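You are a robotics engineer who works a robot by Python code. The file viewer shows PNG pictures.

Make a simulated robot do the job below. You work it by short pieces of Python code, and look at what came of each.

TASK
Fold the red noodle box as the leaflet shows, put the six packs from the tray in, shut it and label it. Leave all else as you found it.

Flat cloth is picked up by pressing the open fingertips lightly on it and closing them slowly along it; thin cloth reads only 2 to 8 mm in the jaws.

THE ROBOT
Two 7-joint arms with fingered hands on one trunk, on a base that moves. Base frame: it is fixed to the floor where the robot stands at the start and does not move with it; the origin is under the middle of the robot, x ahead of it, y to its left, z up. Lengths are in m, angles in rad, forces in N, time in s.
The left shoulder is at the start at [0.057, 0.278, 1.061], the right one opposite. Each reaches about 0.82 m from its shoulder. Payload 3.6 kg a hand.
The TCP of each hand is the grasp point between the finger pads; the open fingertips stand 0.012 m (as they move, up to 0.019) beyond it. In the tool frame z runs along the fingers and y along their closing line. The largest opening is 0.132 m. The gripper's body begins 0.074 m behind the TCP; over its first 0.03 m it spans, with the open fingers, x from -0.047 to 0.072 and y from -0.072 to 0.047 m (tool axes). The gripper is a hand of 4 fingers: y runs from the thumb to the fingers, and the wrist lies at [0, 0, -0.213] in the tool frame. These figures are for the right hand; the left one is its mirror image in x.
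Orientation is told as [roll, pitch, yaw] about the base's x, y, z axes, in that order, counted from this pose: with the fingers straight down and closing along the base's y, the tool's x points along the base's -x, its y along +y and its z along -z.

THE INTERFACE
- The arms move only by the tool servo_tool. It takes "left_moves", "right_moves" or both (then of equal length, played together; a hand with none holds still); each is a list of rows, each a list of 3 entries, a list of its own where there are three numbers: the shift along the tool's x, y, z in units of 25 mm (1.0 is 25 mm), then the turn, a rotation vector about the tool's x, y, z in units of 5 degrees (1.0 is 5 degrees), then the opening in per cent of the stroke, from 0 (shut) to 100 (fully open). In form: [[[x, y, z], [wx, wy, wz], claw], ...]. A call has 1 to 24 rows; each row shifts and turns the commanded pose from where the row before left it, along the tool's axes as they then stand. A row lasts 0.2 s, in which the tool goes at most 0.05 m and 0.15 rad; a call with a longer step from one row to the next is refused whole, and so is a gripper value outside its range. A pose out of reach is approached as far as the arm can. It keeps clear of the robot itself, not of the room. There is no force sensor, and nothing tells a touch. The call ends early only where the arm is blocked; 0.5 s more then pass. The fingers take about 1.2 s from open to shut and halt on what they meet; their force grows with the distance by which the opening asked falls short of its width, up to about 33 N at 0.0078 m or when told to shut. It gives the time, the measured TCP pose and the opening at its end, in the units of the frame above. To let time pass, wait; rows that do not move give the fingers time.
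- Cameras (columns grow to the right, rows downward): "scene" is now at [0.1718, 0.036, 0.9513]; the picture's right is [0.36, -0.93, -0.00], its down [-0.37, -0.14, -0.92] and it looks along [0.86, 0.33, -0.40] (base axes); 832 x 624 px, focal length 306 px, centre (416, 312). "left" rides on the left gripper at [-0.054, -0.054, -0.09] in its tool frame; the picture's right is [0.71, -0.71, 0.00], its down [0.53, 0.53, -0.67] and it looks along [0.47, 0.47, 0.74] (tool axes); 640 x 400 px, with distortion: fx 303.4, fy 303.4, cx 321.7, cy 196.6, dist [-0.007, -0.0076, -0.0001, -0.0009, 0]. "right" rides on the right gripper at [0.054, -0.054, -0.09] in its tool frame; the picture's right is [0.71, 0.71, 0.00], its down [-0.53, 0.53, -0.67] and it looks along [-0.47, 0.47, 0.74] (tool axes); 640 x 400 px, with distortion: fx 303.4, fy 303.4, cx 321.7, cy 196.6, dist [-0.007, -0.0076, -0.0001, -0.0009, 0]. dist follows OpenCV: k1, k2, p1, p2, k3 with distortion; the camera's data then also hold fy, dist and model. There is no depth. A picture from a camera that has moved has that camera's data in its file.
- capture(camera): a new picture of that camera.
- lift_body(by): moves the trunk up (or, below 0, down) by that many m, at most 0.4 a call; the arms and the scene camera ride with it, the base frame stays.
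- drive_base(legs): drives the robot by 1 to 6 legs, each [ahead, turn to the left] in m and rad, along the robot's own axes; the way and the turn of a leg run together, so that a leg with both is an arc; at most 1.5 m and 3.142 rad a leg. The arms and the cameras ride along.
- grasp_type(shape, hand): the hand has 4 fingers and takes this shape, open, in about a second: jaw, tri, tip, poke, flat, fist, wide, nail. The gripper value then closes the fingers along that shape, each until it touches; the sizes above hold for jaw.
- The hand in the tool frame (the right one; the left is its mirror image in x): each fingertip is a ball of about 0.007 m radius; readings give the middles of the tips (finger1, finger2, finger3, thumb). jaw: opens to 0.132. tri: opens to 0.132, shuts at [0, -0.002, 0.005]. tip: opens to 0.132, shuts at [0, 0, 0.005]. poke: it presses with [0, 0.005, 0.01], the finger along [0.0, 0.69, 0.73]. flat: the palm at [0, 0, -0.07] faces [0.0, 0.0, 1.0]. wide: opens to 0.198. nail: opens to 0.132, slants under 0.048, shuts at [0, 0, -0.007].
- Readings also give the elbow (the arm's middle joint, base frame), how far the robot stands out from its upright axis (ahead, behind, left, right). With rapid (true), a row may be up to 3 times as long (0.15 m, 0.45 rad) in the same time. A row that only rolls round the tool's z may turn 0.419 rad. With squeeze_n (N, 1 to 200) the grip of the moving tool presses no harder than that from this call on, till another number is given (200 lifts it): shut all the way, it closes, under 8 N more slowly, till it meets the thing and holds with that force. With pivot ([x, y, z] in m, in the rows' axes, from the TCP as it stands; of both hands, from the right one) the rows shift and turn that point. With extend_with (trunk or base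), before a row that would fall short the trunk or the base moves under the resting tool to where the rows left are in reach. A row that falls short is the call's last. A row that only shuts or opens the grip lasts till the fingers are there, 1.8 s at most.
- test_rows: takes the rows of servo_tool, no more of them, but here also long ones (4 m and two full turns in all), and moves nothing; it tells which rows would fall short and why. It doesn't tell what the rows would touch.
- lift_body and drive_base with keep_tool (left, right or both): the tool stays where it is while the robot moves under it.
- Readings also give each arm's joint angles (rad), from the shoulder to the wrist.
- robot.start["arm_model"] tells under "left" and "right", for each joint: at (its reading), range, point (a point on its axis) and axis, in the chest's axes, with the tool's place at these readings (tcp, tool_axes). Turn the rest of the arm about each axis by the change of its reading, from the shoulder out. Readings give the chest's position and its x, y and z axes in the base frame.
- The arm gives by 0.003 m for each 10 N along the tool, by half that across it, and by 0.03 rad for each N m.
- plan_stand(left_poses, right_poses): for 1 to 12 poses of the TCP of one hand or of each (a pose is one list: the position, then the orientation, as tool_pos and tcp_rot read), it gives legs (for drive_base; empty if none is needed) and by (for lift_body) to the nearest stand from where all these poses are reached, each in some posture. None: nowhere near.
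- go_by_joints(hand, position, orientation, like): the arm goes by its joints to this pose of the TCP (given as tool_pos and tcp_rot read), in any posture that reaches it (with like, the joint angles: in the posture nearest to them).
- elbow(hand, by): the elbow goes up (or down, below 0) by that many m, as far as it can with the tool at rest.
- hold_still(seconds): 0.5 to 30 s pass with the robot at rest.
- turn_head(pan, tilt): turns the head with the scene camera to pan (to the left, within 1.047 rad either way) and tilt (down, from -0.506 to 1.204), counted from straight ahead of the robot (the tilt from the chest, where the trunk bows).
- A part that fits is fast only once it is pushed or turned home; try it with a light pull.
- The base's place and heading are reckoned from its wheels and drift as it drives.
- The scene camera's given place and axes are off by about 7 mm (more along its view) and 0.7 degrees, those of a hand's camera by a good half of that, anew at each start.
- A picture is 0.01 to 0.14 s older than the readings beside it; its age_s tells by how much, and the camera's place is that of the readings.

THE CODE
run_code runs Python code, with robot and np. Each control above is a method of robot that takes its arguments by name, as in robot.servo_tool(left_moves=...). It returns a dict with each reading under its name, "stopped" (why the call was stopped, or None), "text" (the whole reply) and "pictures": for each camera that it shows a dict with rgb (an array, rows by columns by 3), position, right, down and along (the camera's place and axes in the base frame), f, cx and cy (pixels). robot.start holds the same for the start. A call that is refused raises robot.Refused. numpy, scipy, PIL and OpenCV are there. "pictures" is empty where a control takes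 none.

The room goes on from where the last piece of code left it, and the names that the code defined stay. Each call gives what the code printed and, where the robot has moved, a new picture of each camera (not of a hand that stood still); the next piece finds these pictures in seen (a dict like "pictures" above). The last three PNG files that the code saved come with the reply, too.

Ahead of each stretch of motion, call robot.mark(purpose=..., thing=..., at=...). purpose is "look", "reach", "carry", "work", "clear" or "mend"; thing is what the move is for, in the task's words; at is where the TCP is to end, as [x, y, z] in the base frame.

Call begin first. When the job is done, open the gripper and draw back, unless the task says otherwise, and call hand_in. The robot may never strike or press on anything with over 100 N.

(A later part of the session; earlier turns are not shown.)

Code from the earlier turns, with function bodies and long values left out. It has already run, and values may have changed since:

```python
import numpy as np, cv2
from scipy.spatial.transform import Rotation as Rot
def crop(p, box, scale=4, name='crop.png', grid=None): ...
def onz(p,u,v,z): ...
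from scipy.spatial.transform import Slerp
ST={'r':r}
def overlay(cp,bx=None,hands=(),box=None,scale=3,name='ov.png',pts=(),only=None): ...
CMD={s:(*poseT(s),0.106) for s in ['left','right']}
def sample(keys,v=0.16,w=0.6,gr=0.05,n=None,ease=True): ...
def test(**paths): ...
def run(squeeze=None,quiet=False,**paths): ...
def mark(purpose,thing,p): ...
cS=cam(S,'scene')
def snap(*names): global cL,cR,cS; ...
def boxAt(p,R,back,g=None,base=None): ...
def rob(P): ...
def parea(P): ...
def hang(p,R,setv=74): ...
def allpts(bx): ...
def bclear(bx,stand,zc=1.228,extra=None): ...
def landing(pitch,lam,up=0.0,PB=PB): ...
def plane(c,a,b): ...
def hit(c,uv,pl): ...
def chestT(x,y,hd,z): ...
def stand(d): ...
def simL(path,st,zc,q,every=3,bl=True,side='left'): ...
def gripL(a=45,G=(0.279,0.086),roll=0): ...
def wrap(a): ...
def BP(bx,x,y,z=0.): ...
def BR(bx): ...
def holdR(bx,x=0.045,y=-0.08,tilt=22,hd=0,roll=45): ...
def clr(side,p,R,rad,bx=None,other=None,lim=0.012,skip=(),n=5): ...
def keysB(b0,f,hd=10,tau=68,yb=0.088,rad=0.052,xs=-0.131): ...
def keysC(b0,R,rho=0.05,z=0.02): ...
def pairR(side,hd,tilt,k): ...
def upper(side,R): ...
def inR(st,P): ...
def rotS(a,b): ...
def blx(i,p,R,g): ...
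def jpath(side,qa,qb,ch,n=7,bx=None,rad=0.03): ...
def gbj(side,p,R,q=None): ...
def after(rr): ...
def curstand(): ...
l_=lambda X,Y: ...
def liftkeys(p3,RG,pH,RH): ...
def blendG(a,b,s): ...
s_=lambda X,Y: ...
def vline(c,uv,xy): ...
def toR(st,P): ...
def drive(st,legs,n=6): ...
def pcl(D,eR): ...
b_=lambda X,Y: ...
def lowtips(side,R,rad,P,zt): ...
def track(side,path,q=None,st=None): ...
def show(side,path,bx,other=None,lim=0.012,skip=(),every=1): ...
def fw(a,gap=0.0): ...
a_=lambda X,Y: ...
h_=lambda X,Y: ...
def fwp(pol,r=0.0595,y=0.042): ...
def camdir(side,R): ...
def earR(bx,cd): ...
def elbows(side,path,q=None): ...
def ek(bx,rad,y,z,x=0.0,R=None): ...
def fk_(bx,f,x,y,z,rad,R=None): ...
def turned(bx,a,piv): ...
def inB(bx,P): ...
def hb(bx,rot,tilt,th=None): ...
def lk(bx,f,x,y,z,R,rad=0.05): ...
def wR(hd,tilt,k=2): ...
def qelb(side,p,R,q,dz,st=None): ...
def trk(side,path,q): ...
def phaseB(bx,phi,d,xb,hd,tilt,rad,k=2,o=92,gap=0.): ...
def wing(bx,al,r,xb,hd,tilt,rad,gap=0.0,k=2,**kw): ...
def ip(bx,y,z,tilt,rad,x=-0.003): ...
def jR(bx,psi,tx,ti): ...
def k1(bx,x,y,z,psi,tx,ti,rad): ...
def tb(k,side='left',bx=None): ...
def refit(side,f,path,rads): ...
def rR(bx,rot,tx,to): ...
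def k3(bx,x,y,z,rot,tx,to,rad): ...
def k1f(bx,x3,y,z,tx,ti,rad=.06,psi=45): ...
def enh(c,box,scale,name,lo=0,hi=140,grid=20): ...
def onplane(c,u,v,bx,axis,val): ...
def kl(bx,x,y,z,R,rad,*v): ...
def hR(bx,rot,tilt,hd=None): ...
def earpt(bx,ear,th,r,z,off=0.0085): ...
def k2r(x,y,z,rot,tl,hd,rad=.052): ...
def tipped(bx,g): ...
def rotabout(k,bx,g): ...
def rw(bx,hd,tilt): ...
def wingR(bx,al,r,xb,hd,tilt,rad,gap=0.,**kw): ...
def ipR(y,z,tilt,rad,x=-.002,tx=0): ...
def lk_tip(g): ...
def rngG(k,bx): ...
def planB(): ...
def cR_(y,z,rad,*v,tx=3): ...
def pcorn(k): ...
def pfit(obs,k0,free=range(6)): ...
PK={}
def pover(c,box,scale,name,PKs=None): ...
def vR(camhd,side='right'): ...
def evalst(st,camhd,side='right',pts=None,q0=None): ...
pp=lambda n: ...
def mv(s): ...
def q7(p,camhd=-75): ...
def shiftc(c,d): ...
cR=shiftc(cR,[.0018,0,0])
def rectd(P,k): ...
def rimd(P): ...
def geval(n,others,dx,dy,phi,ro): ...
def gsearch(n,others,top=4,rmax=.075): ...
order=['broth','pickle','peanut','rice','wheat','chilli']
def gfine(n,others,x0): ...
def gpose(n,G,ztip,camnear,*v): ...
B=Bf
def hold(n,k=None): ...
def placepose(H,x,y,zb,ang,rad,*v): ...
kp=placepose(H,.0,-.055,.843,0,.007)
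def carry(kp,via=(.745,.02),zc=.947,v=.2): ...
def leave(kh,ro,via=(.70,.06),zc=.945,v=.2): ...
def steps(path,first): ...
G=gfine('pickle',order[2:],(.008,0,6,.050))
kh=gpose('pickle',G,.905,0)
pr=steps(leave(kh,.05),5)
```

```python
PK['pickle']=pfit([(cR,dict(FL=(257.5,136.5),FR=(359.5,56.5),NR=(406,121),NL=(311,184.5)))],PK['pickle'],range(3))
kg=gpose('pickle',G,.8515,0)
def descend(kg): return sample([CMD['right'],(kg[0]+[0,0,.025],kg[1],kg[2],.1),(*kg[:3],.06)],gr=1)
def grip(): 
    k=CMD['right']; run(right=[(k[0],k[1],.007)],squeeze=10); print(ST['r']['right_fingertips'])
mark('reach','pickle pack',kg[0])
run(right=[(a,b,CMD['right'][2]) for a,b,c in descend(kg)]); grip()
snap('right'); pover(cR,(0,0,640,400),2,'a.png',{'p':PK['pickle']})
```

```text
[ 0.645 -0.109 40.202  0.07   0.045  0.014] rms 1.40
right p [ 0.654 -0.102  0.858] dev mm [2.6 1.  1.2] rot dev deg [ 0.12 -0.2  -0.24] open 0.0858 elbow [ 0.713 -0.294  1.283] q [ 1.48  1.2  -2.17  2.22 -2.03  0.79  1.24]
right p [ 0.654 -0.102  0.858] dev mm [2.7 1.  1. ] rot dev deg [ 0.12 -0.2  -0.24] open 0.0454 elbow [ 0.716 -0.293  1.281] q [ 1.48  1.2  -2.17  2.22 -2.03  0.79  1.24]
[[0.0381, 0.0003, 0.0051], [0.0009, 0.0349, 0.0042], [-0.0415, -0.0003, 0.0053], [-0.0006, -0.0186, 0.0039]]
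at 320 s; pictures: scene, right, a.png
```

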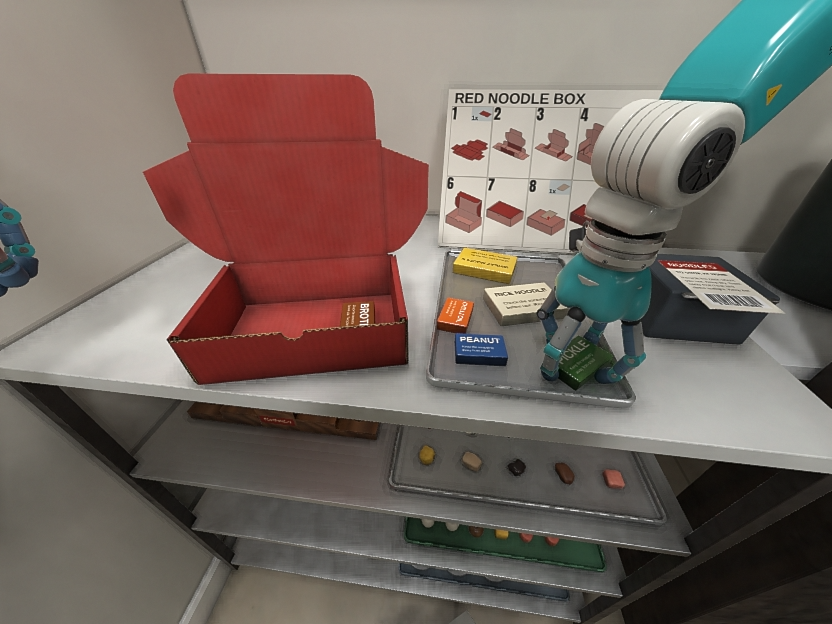

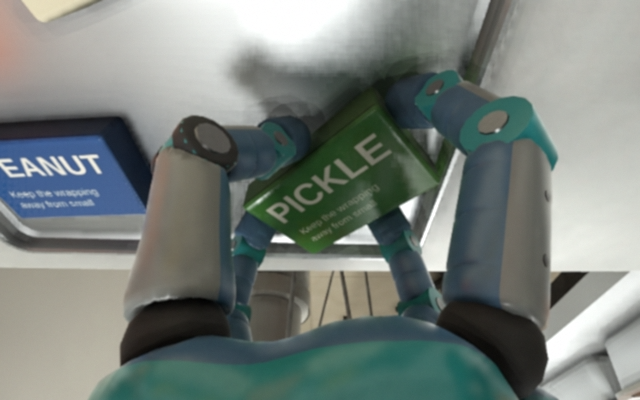

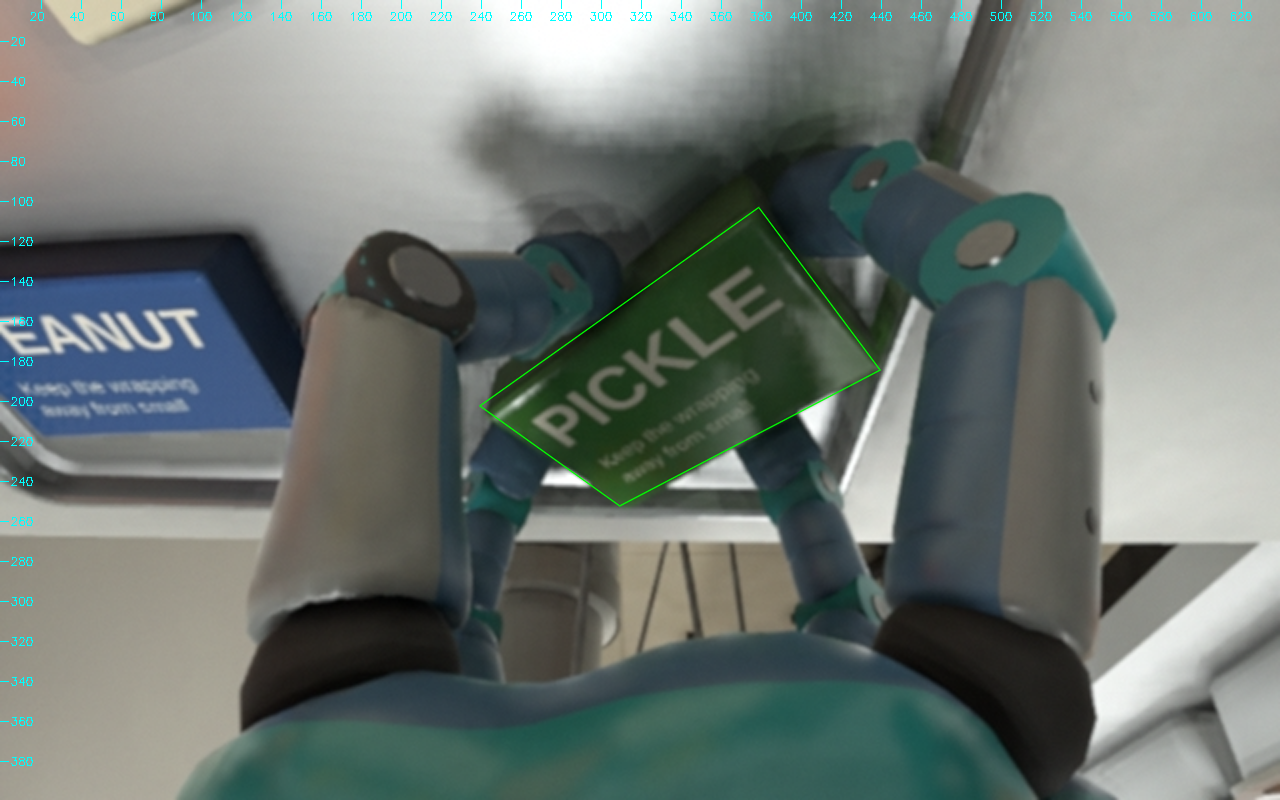

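```python
print(inB(B,np.array([onz(cS,341,305,.8585),onz(cS,373,303,.8585)])))
H=hold('pickle'); kp=placepose(H,-.003,-.056,.8595,90,.007)
def carry(kp,via=(.745,.02),zc=.947,v=.2,pre=(0,-.02),fr=.6):
    k0=CMD['right']; Rm=Slerp([0,1],Rot.from_matrix([k0[1],kp[1]])); zc=max(zc,kp[0][2]+.03)
    return sample([k0,(k0[0]+[0,0,.03],k0[1],.007,.1),(np.array([*via,zc+.003]),Rm(fr).as_matrix(),.007,v),(np.array([*(kp[0][:2]+pre),zc]),kp[1],.007,v),(np.array([*kp[0][:2],kp[0][2]+.03]),kp[1],.007,.14),(*kp,.06)],w=.65)
pr=carry(kp,via=(.655,.02),pre=(-.008,-.02),zc=.942,fr=.5); print(len(pr)); show('right',[(a,b,.05) for a,b,c in pr[2:]],B,other=('left',*CMD['left']),lim=.014,skip=('packs','table','base','tray')); track('right',pr)
```

```text
[[ 0.031 -0.036  0.018]
 [ 0.03  -0.081  0.018]]
16
  9 [0.682 0.173 0.925] f2t/iR:8 f2t/sR:8 cam/lid:10
  10 [0.685 0.18  0.9  ] f2t/iR:3 f2t/sR:3 cam/lid:5 f2t/oR:10 f2t/ebR:10
  11 [0.685 0.18  0.886] f2m/iR:2 f2m/sR:2 f2t/ebR:5 cam/lid:6 f2t/efR:8
  12 [0.685 0.18  0.877] f2m/iR:1 f2m/sR:1 f2m/ebR:5 cam/lid:6 f2p/oR:7
  13 [0.685 0.18  0.873] f2p/iR:0 f2p/sR:0 f2m/ebR:4 cam/lid:6 f2p/oR:6
right rows 16 elbow y -0.300..-0.064 z min 1.24 margin 0.23 (joint 4 row 2) err 0.0001 q end [ 1.56  0.45 -1.89  1.32 -1.37  0.98 -0.23] max dq 0.18
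at 320 s; pictures: none, as the robot has not moved
```

```python
kp=placepose(H,-.004,-.0535,.8595,90,.007)
pr=carry(kp,via=(.655,.02),pre=(-.008,-.018),zc=.942,fr=.5)
mark('carry','pickle pack',kp[0])
run(right=pr); print(ST['r']['right_fingertips'])
snap('right','scene'); crop(cS,(250,220,430,380),6,'a.png',10)
```

```text
right p [0.685 0.181 0.875] dev mm [ 1.7 -1.   1.2] rot dev deg [-0.16 -0.24  0.01] open 0.0454 elbow [ 0.683 -0.062  1.241] q [ 1.56  0.45 -1.89  1.33 -1.38  0.98 -0.22]
[[0.0381, 0.0003, 0.0051], [0.0009, 0.0349, 0.0042], [-0.0405, -0.0001, 0.0054], [-0.0006, -0.0186, 0.0039]]
at 323 s; pictures: scene, right, a.png
```

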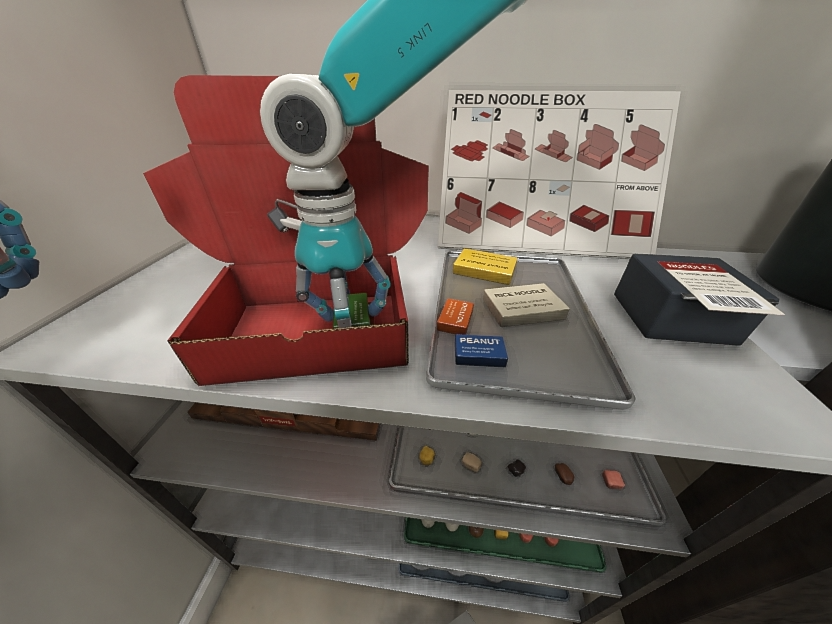

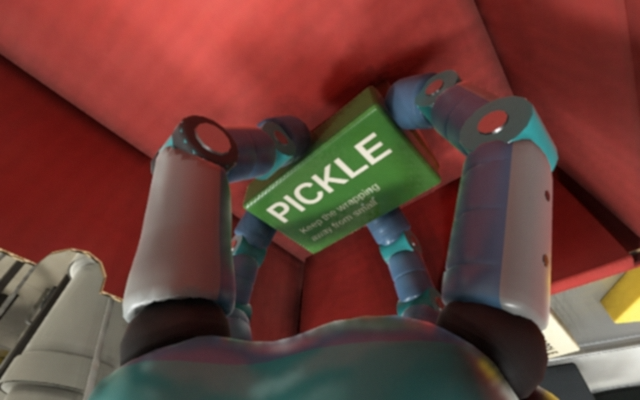

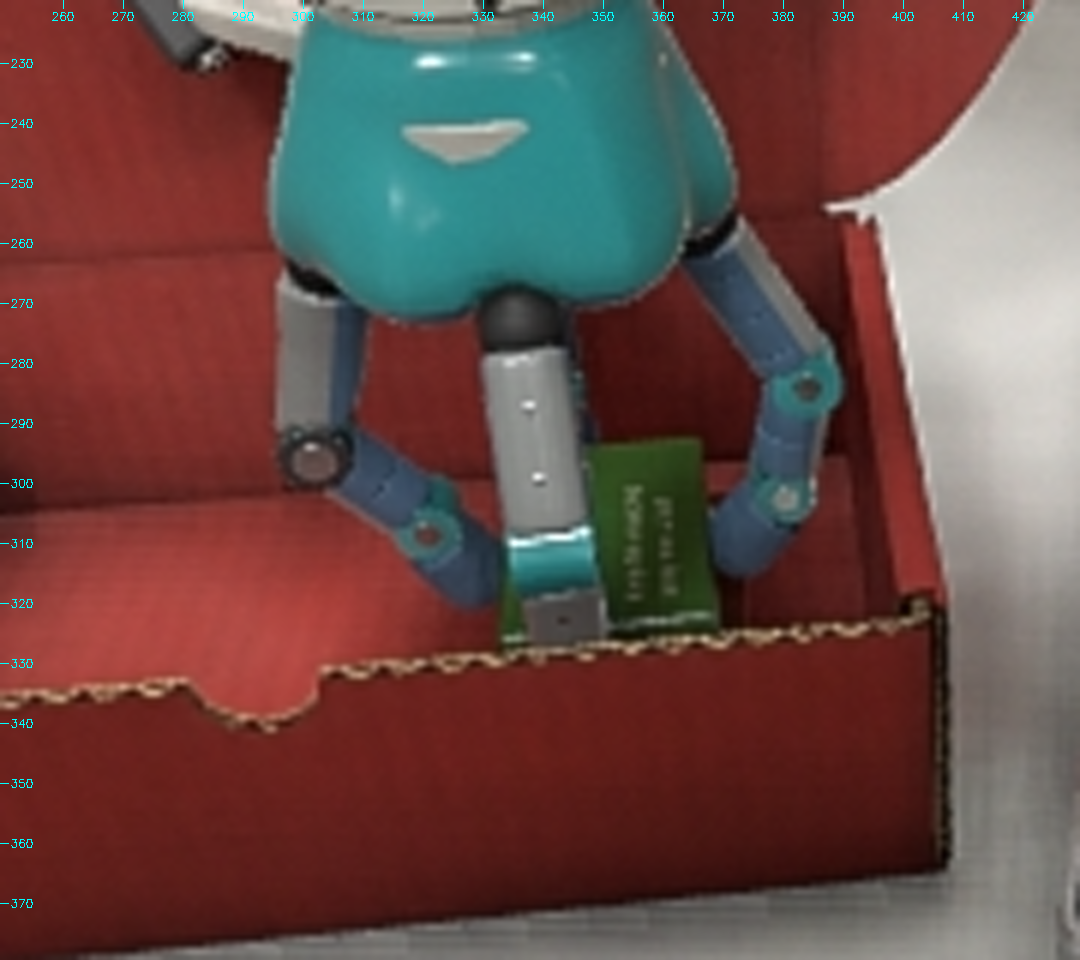

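```python
PK['peanut'][:2]=[.651,.003]; PK['chilli'][:2]=[.718,.033]
G=gfine('peanut',order[3:],(-.002,-.002,0,.043))
kh=gpose('peanut',G,.90,50)
pr=steps(leave(kh,.048,via=(.66,.07),zc=.942),6); print(len(pr)); show('right',pr[1:],B,lim=.008,skip=('packs','table','base','tray')); track('right',pr)
mark('clear','pickle pack',pr[0][0]); run(right=pr[:1],quiet=True)
mark('reach','peanut pack',kh[0]); run(right=pr[1:])
snap('right','scene')
pover(cR,(0,0,640,400),2,'a.png',{n:PK[n] for n in order[2:]})
```

```text
peanut d(0.0020,0.0000) phi 3 ro 0.0403 {'own': 1.8, 'env': 1.8, 'corner': 16.1, 'hull': 21.2, 'spread': 12.0} [0.025 0.037 0.029 0.037] [0 1 0 1]
9
  0 [0.683 0.182 0.883] f2m/sR:5 f2m/iR:5 cam/lid:6
  1 [0.683 0.181 0.909] cam/lid:6
right rows 9 elbow y -0.201..-0.062 z min 1.24 margin 0.43 (joint 4 row 8) err 0.0001 q end [ 1.66  0.94 -2.08  2.08 -1.7   0.84  0.35] max dq 0.19
right p [0.653 0.004 0.905] dev mm [-0.1  1.   0.4] rot dev deg [ 0.24 -0.15 -0.03] open 0.067 elbow [ 0.718 -0.204  1.312] q [ 1.66  0.95 -2.07  2.09 -1.71  0.85  0.36]
at 327 s; pictures: scene, right, a.png
```

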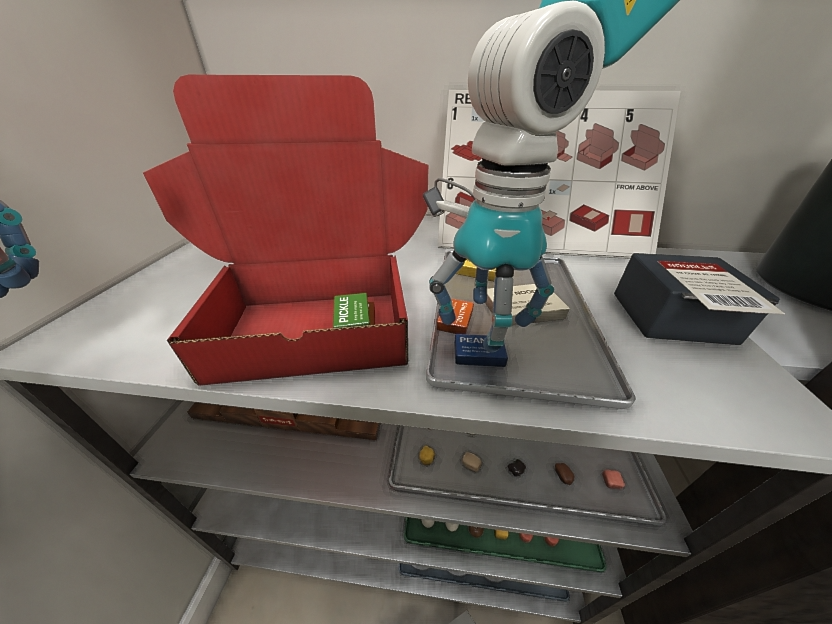

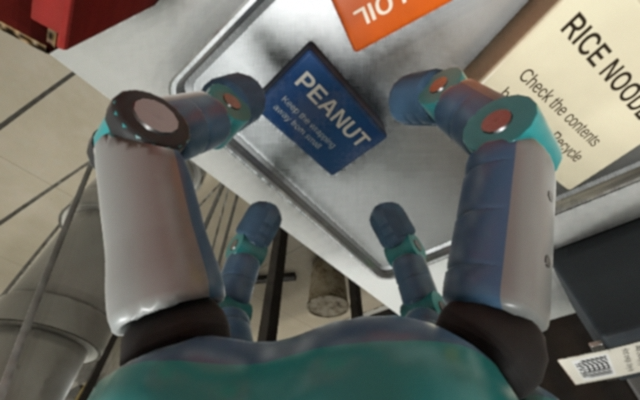

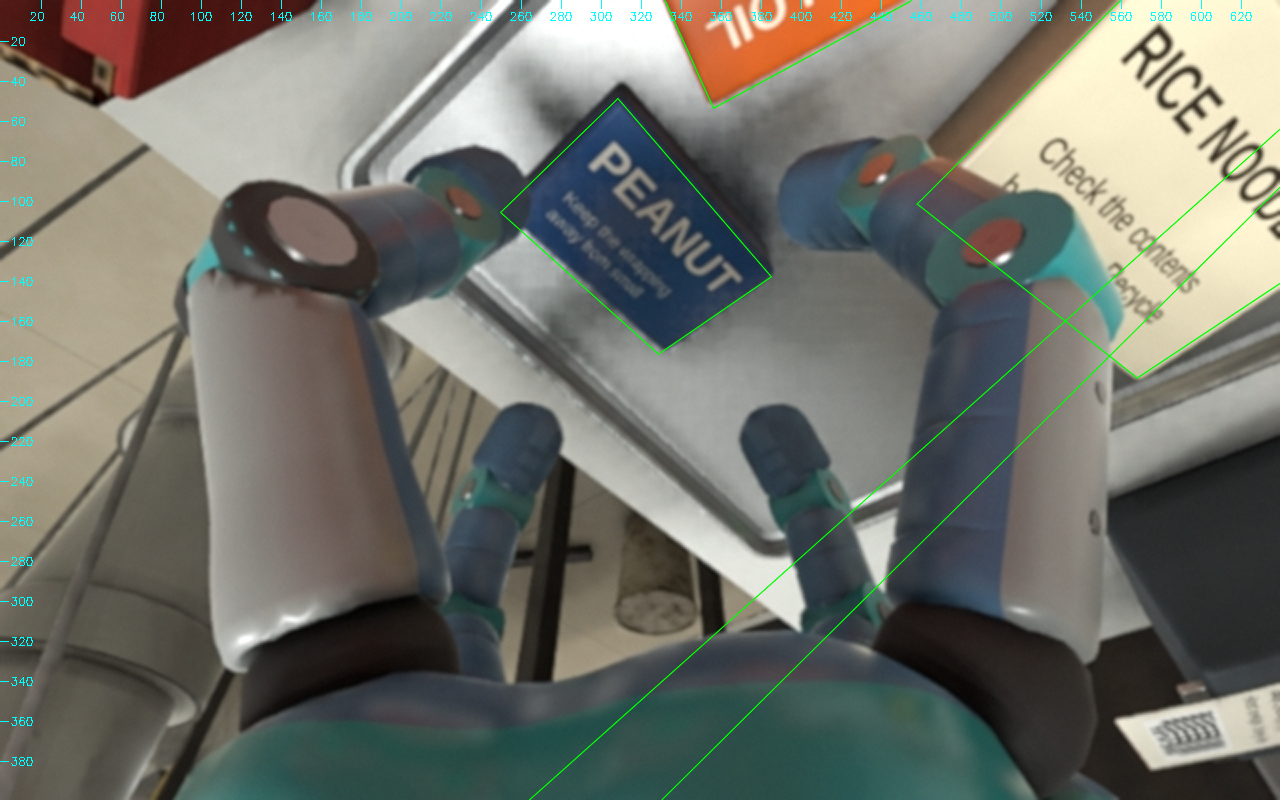

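```python
print([onz(cR,*uv,.853).round(4) for uv in [(205,62),(250,12)]],[onz(cR,*uv,.8435).round(4) for uv in [(210,72),(262,12)]])
PK['peanut']=pfit([(cR,dict(FL=(309.5,48),FR=(385.5,136),NR=(331,174.5)))],PK['peanut'],range(3))
G=(0.,-.002,3,.0428); print({a:np.round(b*1000,1) for a,b in geval('peanut',order[3:],*[np.array([v],float) for v in G]).items() if a in('own','env')})
kg=gpose('peanut',G,.8515,50); kg=(kg[0]-[.001,.0005,0],*kg[1:])
mark('reach','peanut pack',kg[0])
run(right=[(a,b,kg[2]) for a,b,c in descend(kg)]); print(ST['r']['right_fingertips']); grip()
snap('right'); pover(cR,(0,0,640,400),2,'a.png',{'p':PK['peanut']})
```

```text
[array([0.628, 0.059, 0.853]), array([0.659, 0.059, 0.853])] [array([0.621, 0.054, 0.844]), array([0.661, 0.056, 0.844])]
[0.652 0.003 2.917 0.06  0.04  0.014] rms 0.78
{'own': array([2.2]), 'env': array([-1.6])}
right p [0.652 0.    0.858] dev mm [ 1.4 -0.   1.6] rot dev deg [ 0.01 -0.06  0.09] open 0.0711 elbow [ 0.724 -0.19   1.278] q [ 1.56  0.88 -2.1   2.01 -1.81  0.79  0.39]
[[0.0422, 0.0004, 0.005], [0.0, 0.0418, 0.0049], [-0.0413, 0.0, 0.0044], [0.0, -0.0415, 0.0055]]
right p [0.652 0.001 0.858] dev mm [1.  0.3 1.7] rot dev deg [-0.22 -0.08  0.09] open 0.0535 elbow [ 0.72  -0.186  1.281] q [ 1.56  0.88 -2.1   2.01 -1.81  0.8   0.4 ]
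[[0.0287, -0.0001, 0.0049], [0.0006, 0.0371, 0.0055], [-0.0299, 0.0001, 0.0044], [0.0005, -0.0346, 0.0056]]
at 330 s; pictures: scene, right, a.png
```

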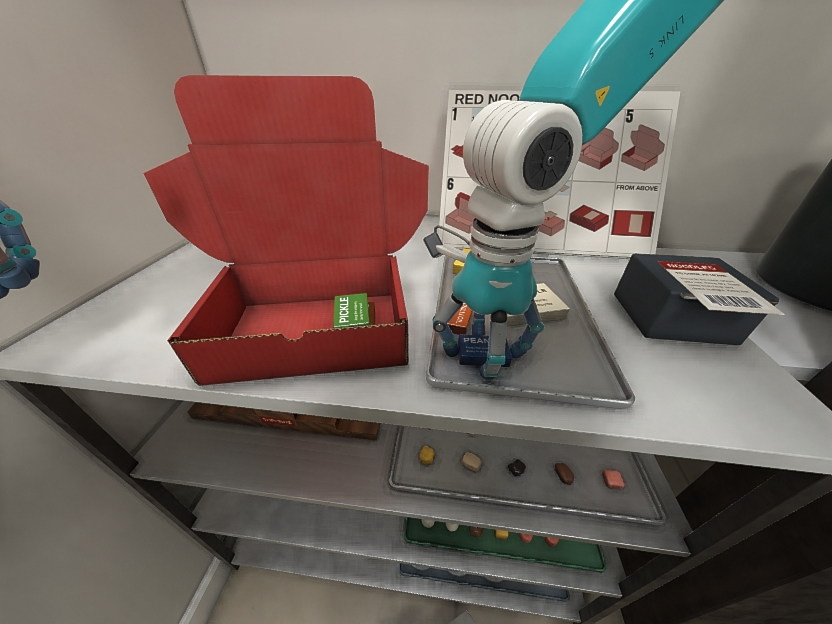

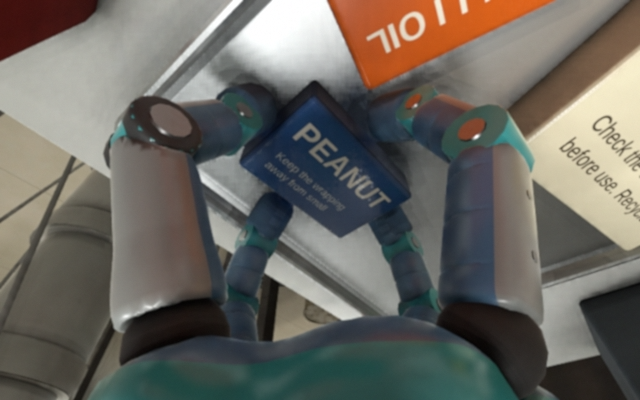

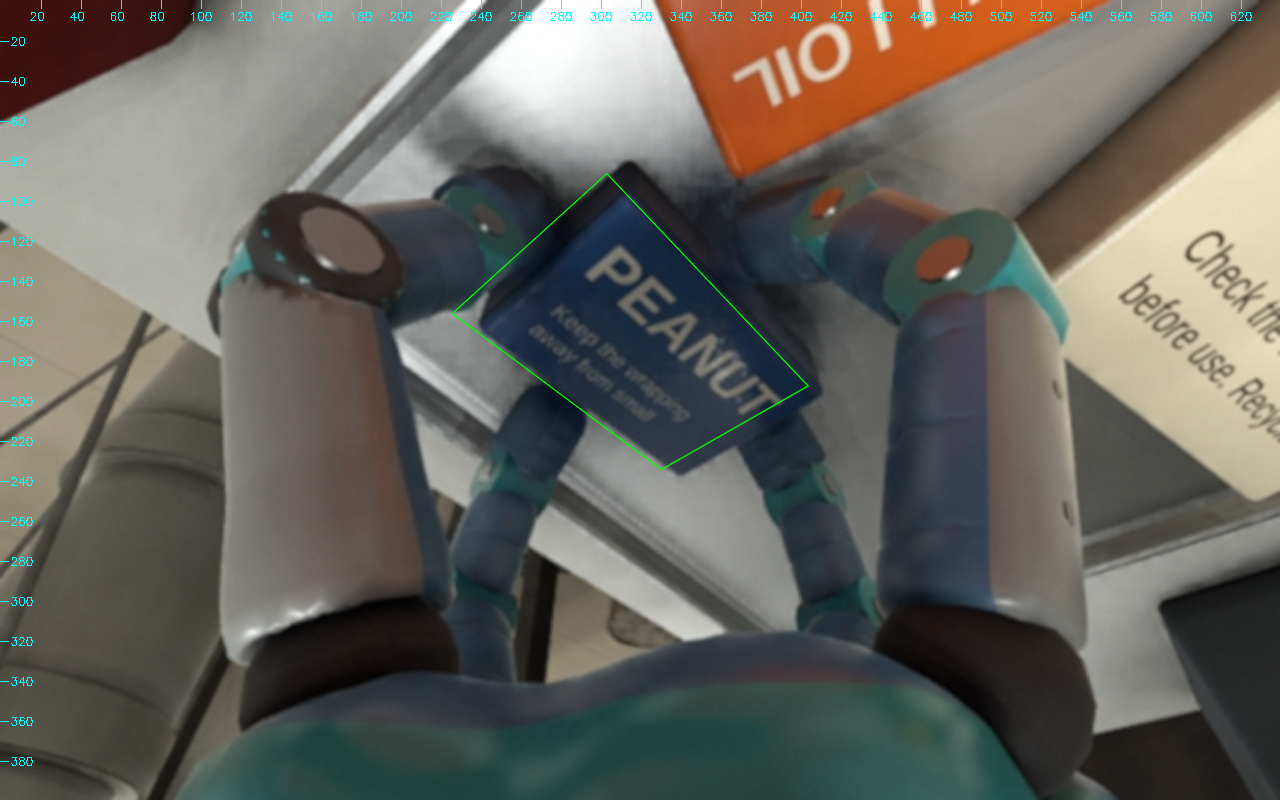

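```python
PK['peanut']=pfit([(cR,dict(FL=(312.5,97),FR=(410.5,196.5),NR=(340,236.5),NL=(240,163)))],PK['peanut'],range(3))
H=hold('peanut'); kp=placepose(H,-.003,-.055,.873,90,.007)
k0=CMD['right']; Rm=Slerp([0,1],Rot.from_matrix([k0[1],kp[1]]))
pr=sample([k0,(k0[0]+[0,0,.025],k0[1],.007,.1),(np.array([.655,.04,.94]),Rm(.35).as_matrix(),.007,.2),(np.array([*(kp[0][:2]+[-.006,-.03]),.942]),Rm(.85).as_matrix(),.007,.2),(kp[0]+[0,0,.025],kp[1],.007,.14),(*kp,.06)],w=.7)
print(len(pr)); show('right',[(a,b,.045) for a,b,c in pr[2:]],B,other=('left',*CMD['left']),lim=.012,skip=('packs','table','base','tray')); track('right',pr)
print(max(np.linalg.norm(Rot.from_matrix(a[1].T@b[1]).as_rotvec()) for a,b in zip(pr[:-1],pr[1:])))
```

```text
[ 0.653 -0.002  4.022  0.06   0.04   0.014] rms 1.34
18
  11 [0.681 0.152 0.934] f3t/iR:9 f3t/sR:9 f3t/oR:11
  12 [0.684 0.167 0.916] f3t/sR:2 f3t/iR:2 f3t/oR:8 f3t/efR:11
  13 [0.684 0.168 0.903] f3t/sR:-3 f3t/iR:-3 f3t/oR:3 f3t/efR:5 f3t/ebR:9
  14 [0.684 0.168 0.893] f3m/sR:-5 f3m/iR:-5 f3t/efR:0 f3m/oR:1 f3t/ebR:6
  15 [0.684 0.168 0.888] f3m/sR:-6 f3m/iR:-6 f3t/efR:-2 f3m/oR:0 f3t/ebR:4
right rows 18 elbow y -0.196..-0.077 z min 1.25 margin 0.44 (joint 4 row 3) err 0.0001 q end [ 1.57  0.51 -1.88  1.41 -1.4   0.99 -1.72] max dq 0.17
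0.13296738287913906
at 330 s; pictures: none, as the robot has not moved
```

```python
kp=placepose(H,-.003,-.047,.873,90,.007)
pr=sample([k0,(k0[0]+[0,0,.025],k0[1],.007,.1),(np.array([.655,.04,.94]),Rm(.35).as_matrix(),.007,.2),(np.array([*(kp[0][:2]+[-.006,-.025]),.942]),Rm(.85).as_matrix(),.007,.2),(kp[0]+[0,0,.025],kp[1],.007,.14),(*kp,.06)],w=.7)
print(clr('right',kp[0],kp[1],.0415,B,skip=('packs','table','base','tray')))
mark('carry','peanut pack',kp[0])
run(right=pr); print(ST['r']['right_fingertips'])
snap('right','scene'); crop(cS,(250,220,430,380),6,'a.png',10)
```

```text
f3m/sR:4 f3m/iR:4 f3t/efR:7 f3m/oR:10 f3t/ebR:11
right p [0.682 0.173 0.891] dev mm [ 0.7 -2.4  2.9] rot dev deg [ 0.15  0.11 -0.25] open 0.0498 elbow [ 0.691 -0.074  1.252] q [ 1.58  0.5  -1.86  1.4  -1.39  1.   -1.72]
[[0.0234, 0.0002, 0.005], [0.0004, 0.0352, 0.0045], [-0.0238, 0.0005, 0.0041], [0.0001, -0.0327, 0.0049]]
at 334 s; pictures: scene, right, a.png
```

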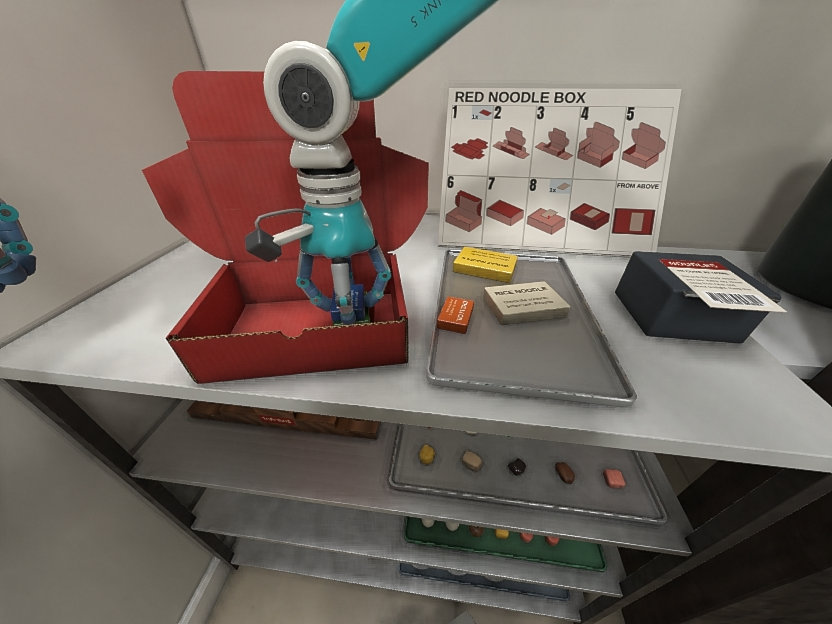

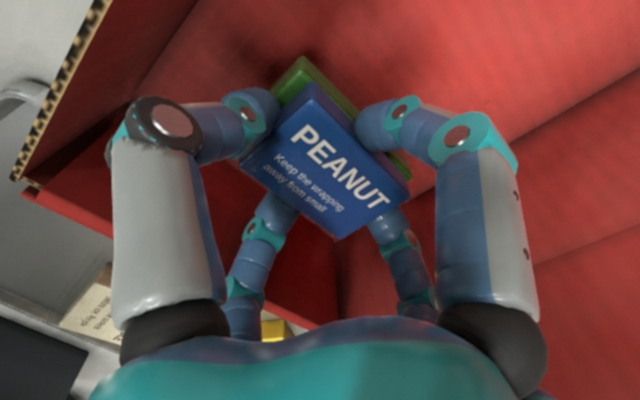

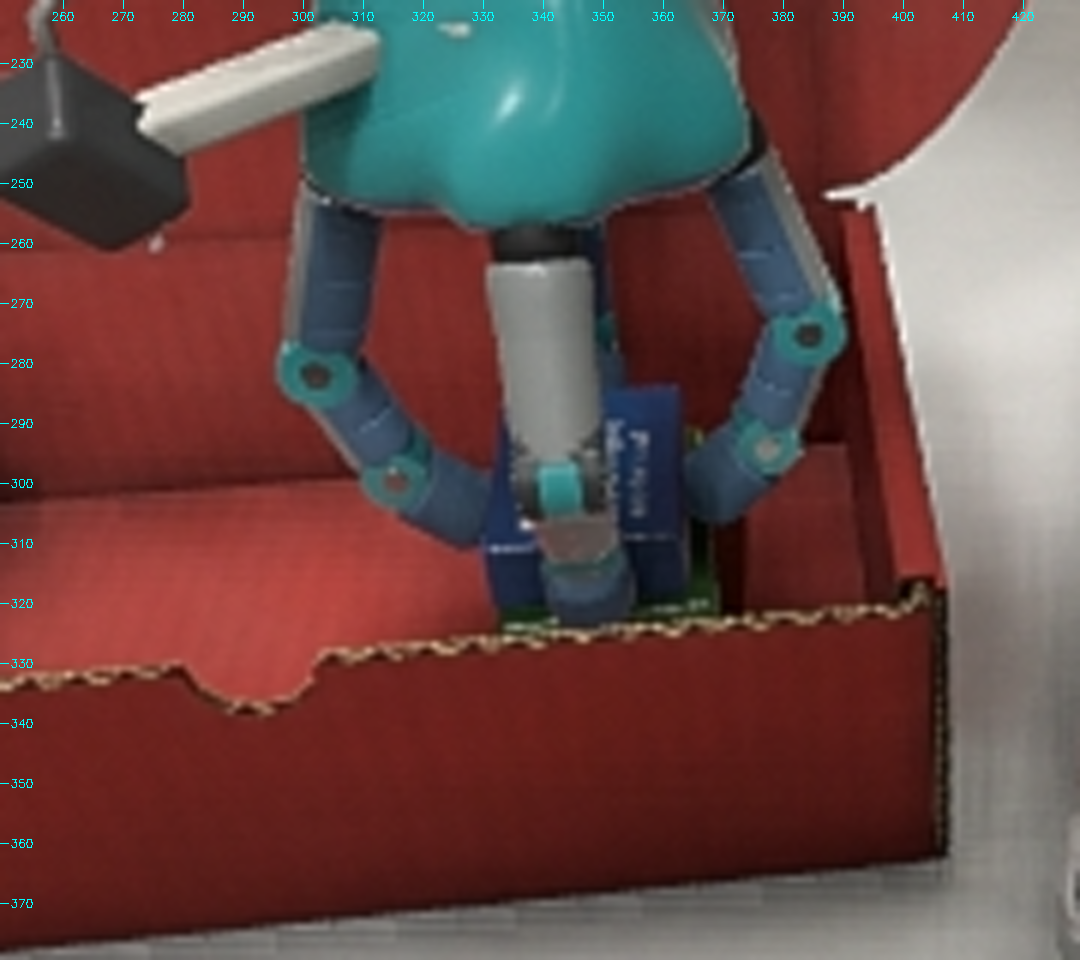

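```python
G=(0.,0.,45,.069)
kh=gpose('rice',G,.905,107)
pr=steps(leave(kh,.0415,via=(.70,.05),zc=.945),4); print(len(pr)); show('right',pr[1:],B,lim=.008,skip=('packs','table','base','tray')); track('right',pr)
```

```text
11
  0 [0.682 0.176 0.897] f3m/sR:6 f3m/iR:6
right rows 11 elbow y -0.281..-0.072 z min 1.25 margin 0.49 (joint 3 row 10) err 0.0001 q end [ 1.6   1.2  -2.07  1.88 -1.51  0.86 -1.18] max dq 0.14
at 334 s; pictures: none, as the robot has not moved
```

```python
mark('clear','peanut pack',pr[0][0]); run(right=pr[:1],quiet=True); print(ST['r']['right_fingertips'])
mark('reach','rice noodle pack',kh[0]); run(right=pr[1:])
snap('right','scene'); cRr=cR
pover(cR,(0,0,640,400),2,'a.png',{n:PK[n] for n in ['rice','wheat']})
```

```text
[[0.0412, -0.0004, 0.0052], [-0.0001, 0.041, 0.0054], [-0.041, -0.0011, 0.005], [-0.0003, -0.041, 0.0054]]
right p [ 0.761 -0.067  0.91 ] dev mm [ 2.2 -1.7  0.4] rot dev deg [ 0.08 -0.1   0.18] open 0.1236 elbow [ 0.711 -0.287  1.309] q [ 1.59  1.21 -2.05  1.88 -1.51  0.87 -1.19]
at 338 s; pictures: scene, right, a.png
```

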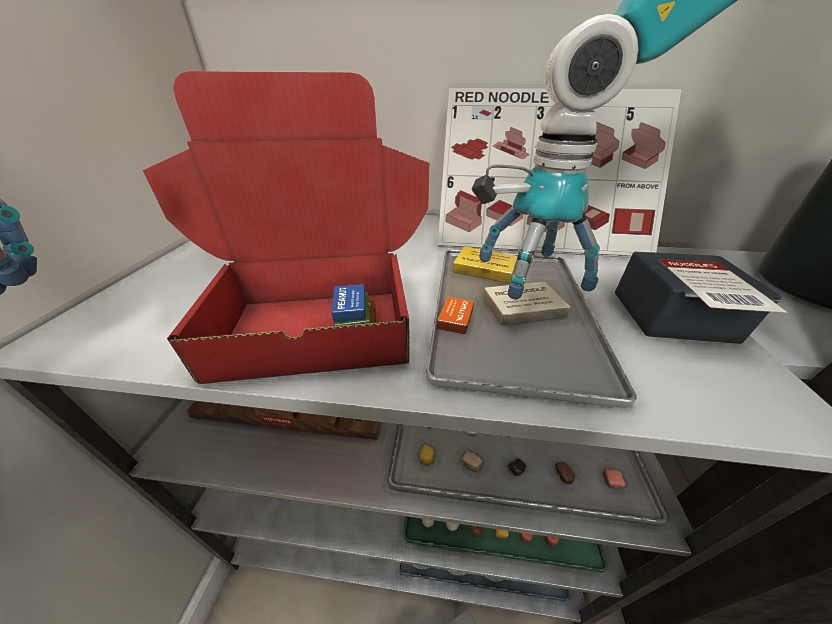

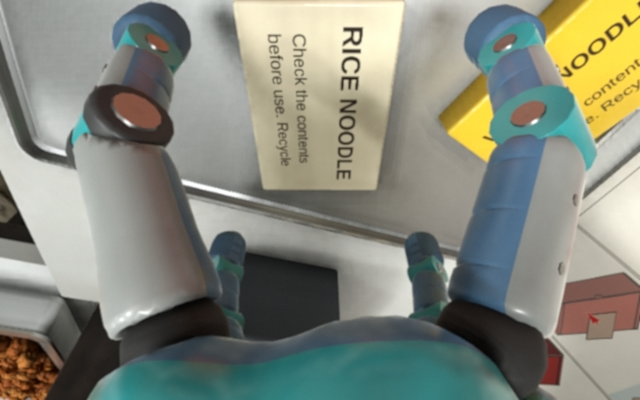

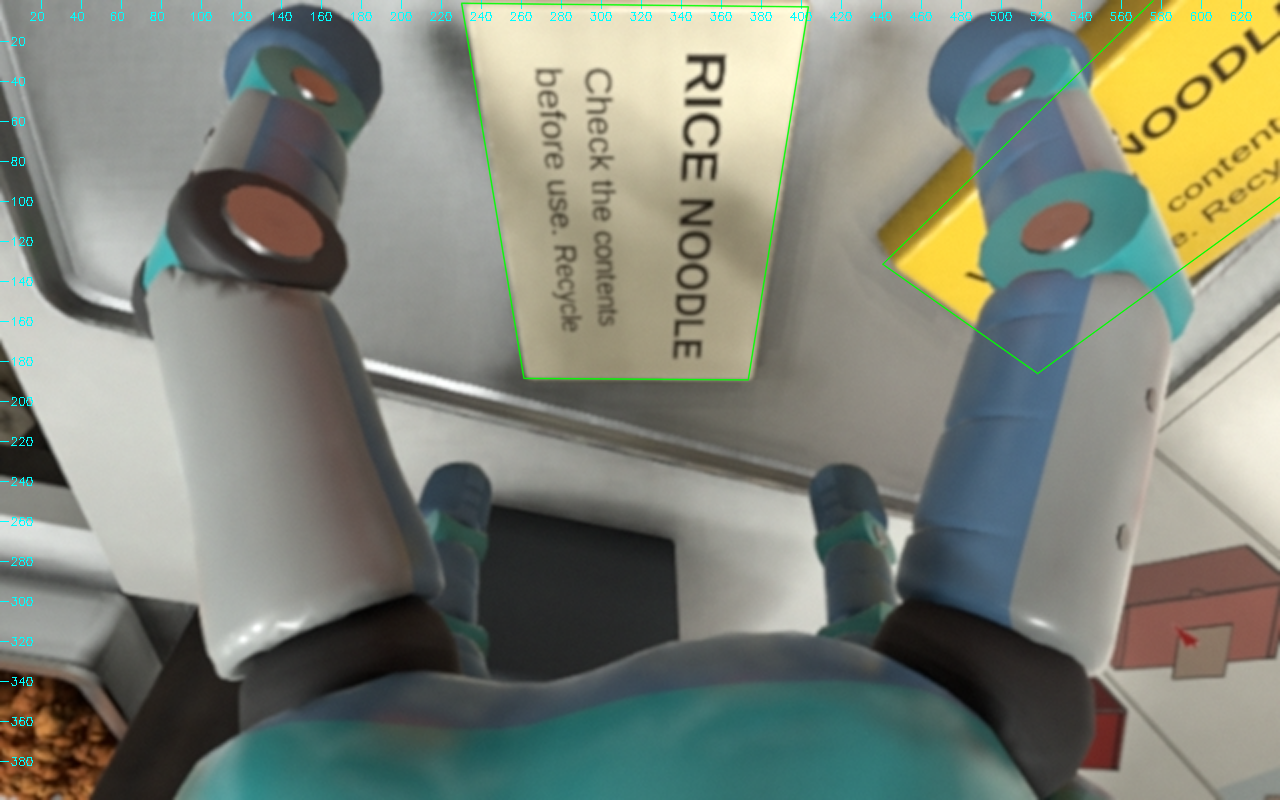

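```python
kg=gpose('rice',G,.8525,107); kg=(kg[0]-[.001,-.001,0],*kg[1:])
mark('reach','rice noodle pack',kg[0])
run(right=[(a,b,kg[2]) for a,b,c in descend(kg)]); grip()
snap('right','scene'); pover(cR,(0,0,640,400),2,'a.png',{'p':PK['rice']})
overlay(cS,B,box=(130,200,450,400),scale=3.8,name='b.png')
```

```text
right p [ 0.76  -0.065  0.858] dev mm [1.6 0.1 0.8] rot dev deg [ 0.02 -0.08  0.24] open 0.1236 elbow [ 0.719 -0.267  1.28 ] q [ 1.5   1.11 -2.09  1.8  -1.58  0.77 -1.15]
right p [ 0.76  -0.063  0.858] dev mm [2.3 1.1 0.4] rot dev deg [ 0.08 -0.1   0.24] open 0.1012 elbow [ 0.719 -0.267  1.28 ] q [ 1.5   1.12 -2.09  1.81 -1.58  0.77 -1.15]
[[0.054, 0.0001, 0.0051], [0.0006, 0.056, 0.006], [-0.0557, -0.0005, 0.0058], [0.0001, -0.0578, 0.0057]]
at 341 s; pictures: scene, right, a.png, b.png
```

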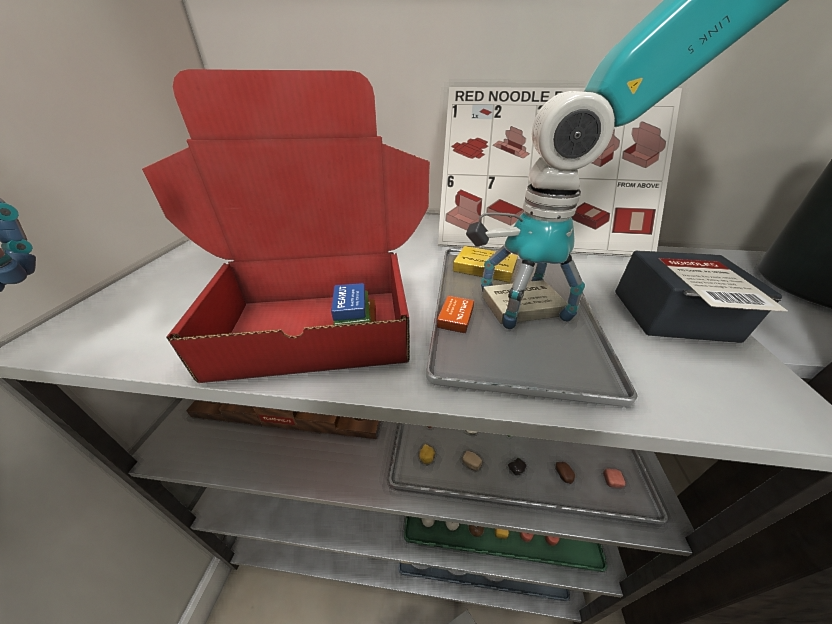

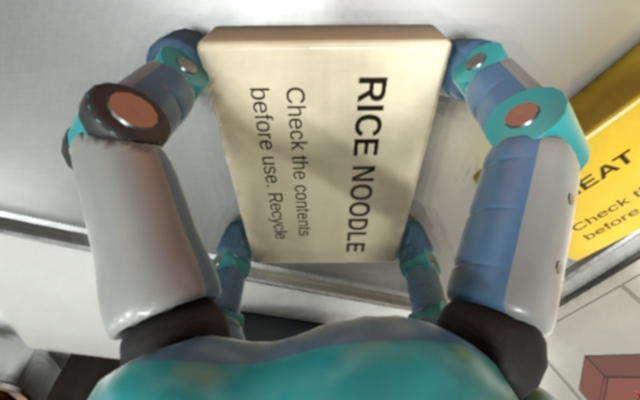

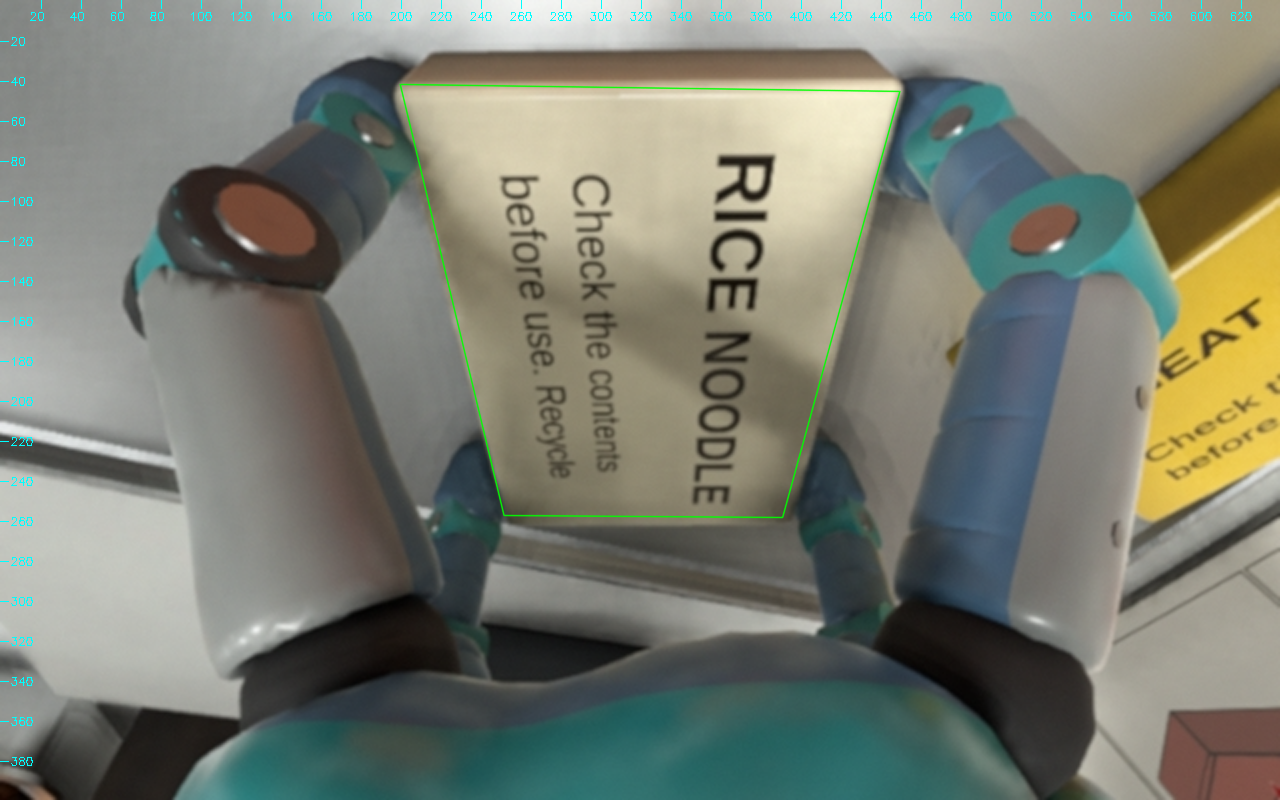

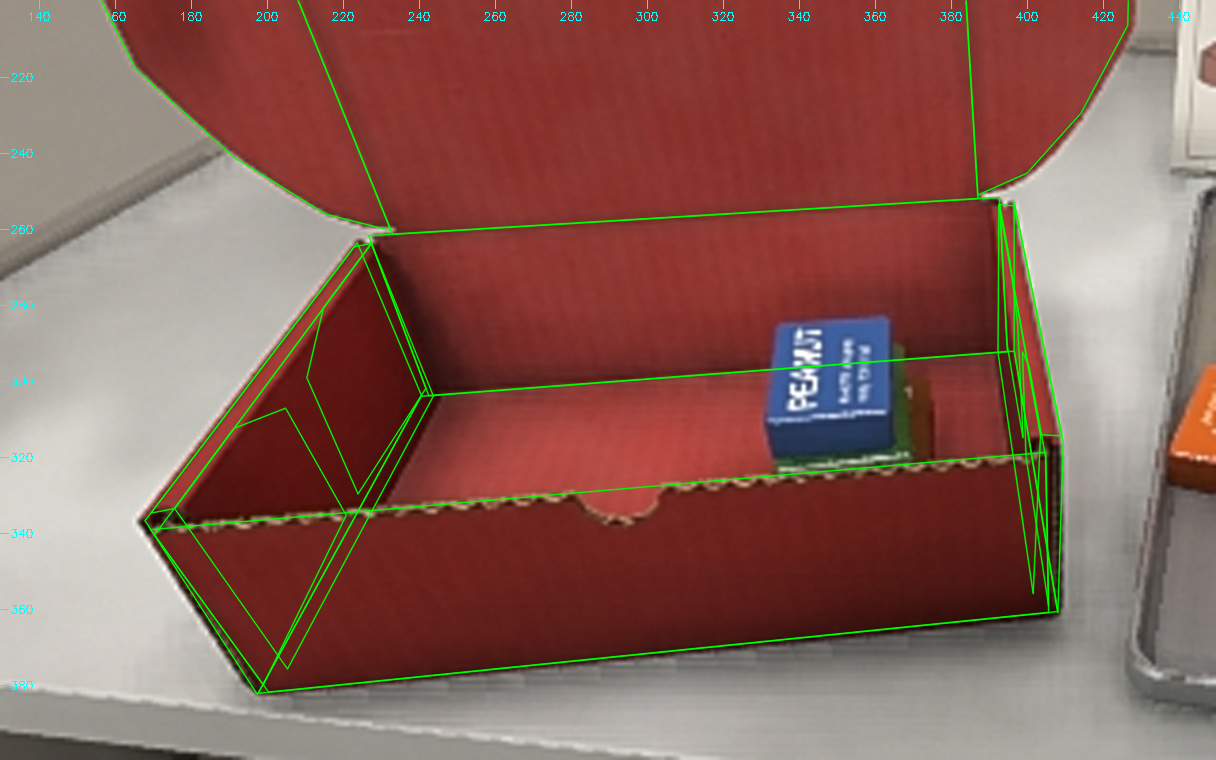

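```python
PK['rice'][:3]=[.7595,-.0655,17.8]
H=hold('rice'); kp=placepose(H,.0,.042,.8432,0,.007)
pr=carry(kp,via=(.69,.08),pre=(0,-.018),zc=.945,fr=.5); print(len(pr)); show('right',[(a,b,.066) for a,b,c in pr[2:]],B,other=('left',*CMD['left']),lim=.014,skip=('packs','table','base','tray')); track('right',pr); print(test(right=pr))
```

```text
16
  10 [0.665 0.266 0.886] tht/iL:11 thm/sL:13
  11 [0.665 0.266 0.87 ] tht/iL:11
  12 [0.665 0.266 0.861] tht/iL:11
  13 [0.665 0.266 0.858] tht/iL:10
right rows 16 elbow y -0.273..0.008 z min 1.20 margin 0.48 (joint 3 row 0) err 0.0001 q end [ 1.51  0.12 -1.84  0.82 -1.27  1.09 -1.1 ] max dq 0.19
every row is in reach
right fingertips at the last pose, as now bent (base frame): [[0.745, 0.15, 0.852], [0.749, 0.072, 0.852], [0.67, 0.069, 0.852], [0.665, 0.15, 0.852]]
at 341 s; pictures: scene
```

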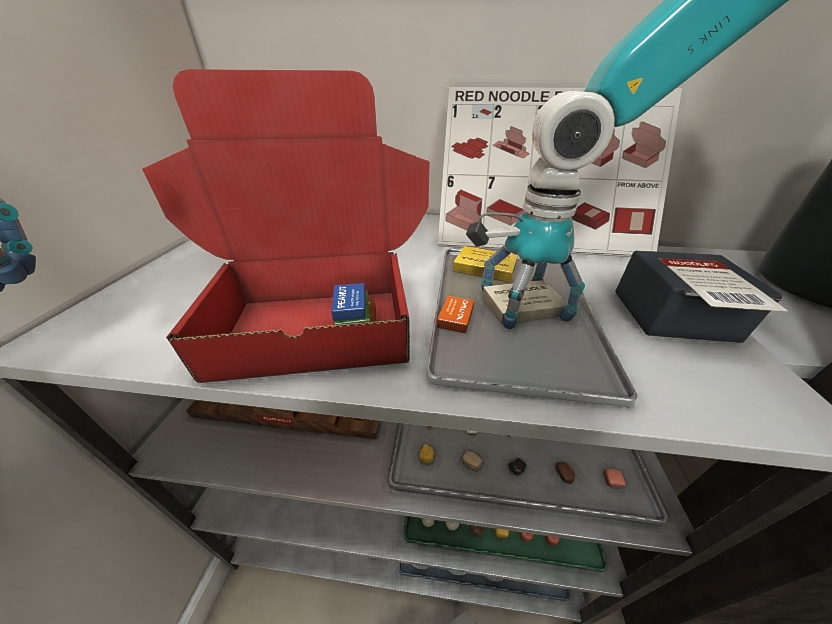

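```python
print([(round(k[0][1],3),round(k[0][2],3)) for k in pr])
mark('carry','rice noodle pack',kp[0])
run(right=pr); print(ST['r']['right_fingertips'])
snap('right','scene'); crop(cS,(150,200,430,390),4.2,'a.png',10)
```

```text
[(np.float64(-0.065), np.float64(0.868)), (np.float64(-0.065), np.float64(0.886)), (np.float64(-0.054), np.float64(0.904)), (np.float64(-0.023), np.float64(0.922)), (np.float64(0.02), np.float64(0.938)), (np.float64(0.064), np.float64(0.947)), (np.float64(0.103), np.float64(0.948)), (np.float64(0.149), np.float64(0.948)), (np.float64(0.196), np.float64(0.947)), (np.float64(0.233), np.float64(0.946)), (np.float64(0.251), np.float64(0.942)), (np.float64(0.262), np.float64(0.913)), (np.float64(0.266), np.float64(0.886)), (np.float64(0.266), np.float64(0.87)), (np.float64(0.266), np.float64(0.861)), (np.float64(0.266), np.float64(0.858))]
Traceback (most recent call last):
  File "code284", line 3, in <module>
    run(right=pr); print(ST['r']['right_fingertips'])
    ~~~^^^^^^^^^^
  File "code23", line 133, in run
    rr=robot.servo_tool(**kw); ST['r']=rr; LOG.append(rr)
Refused: row 5 steps farther than a row can; nothing moved
at 341 s; pictures: scene
```

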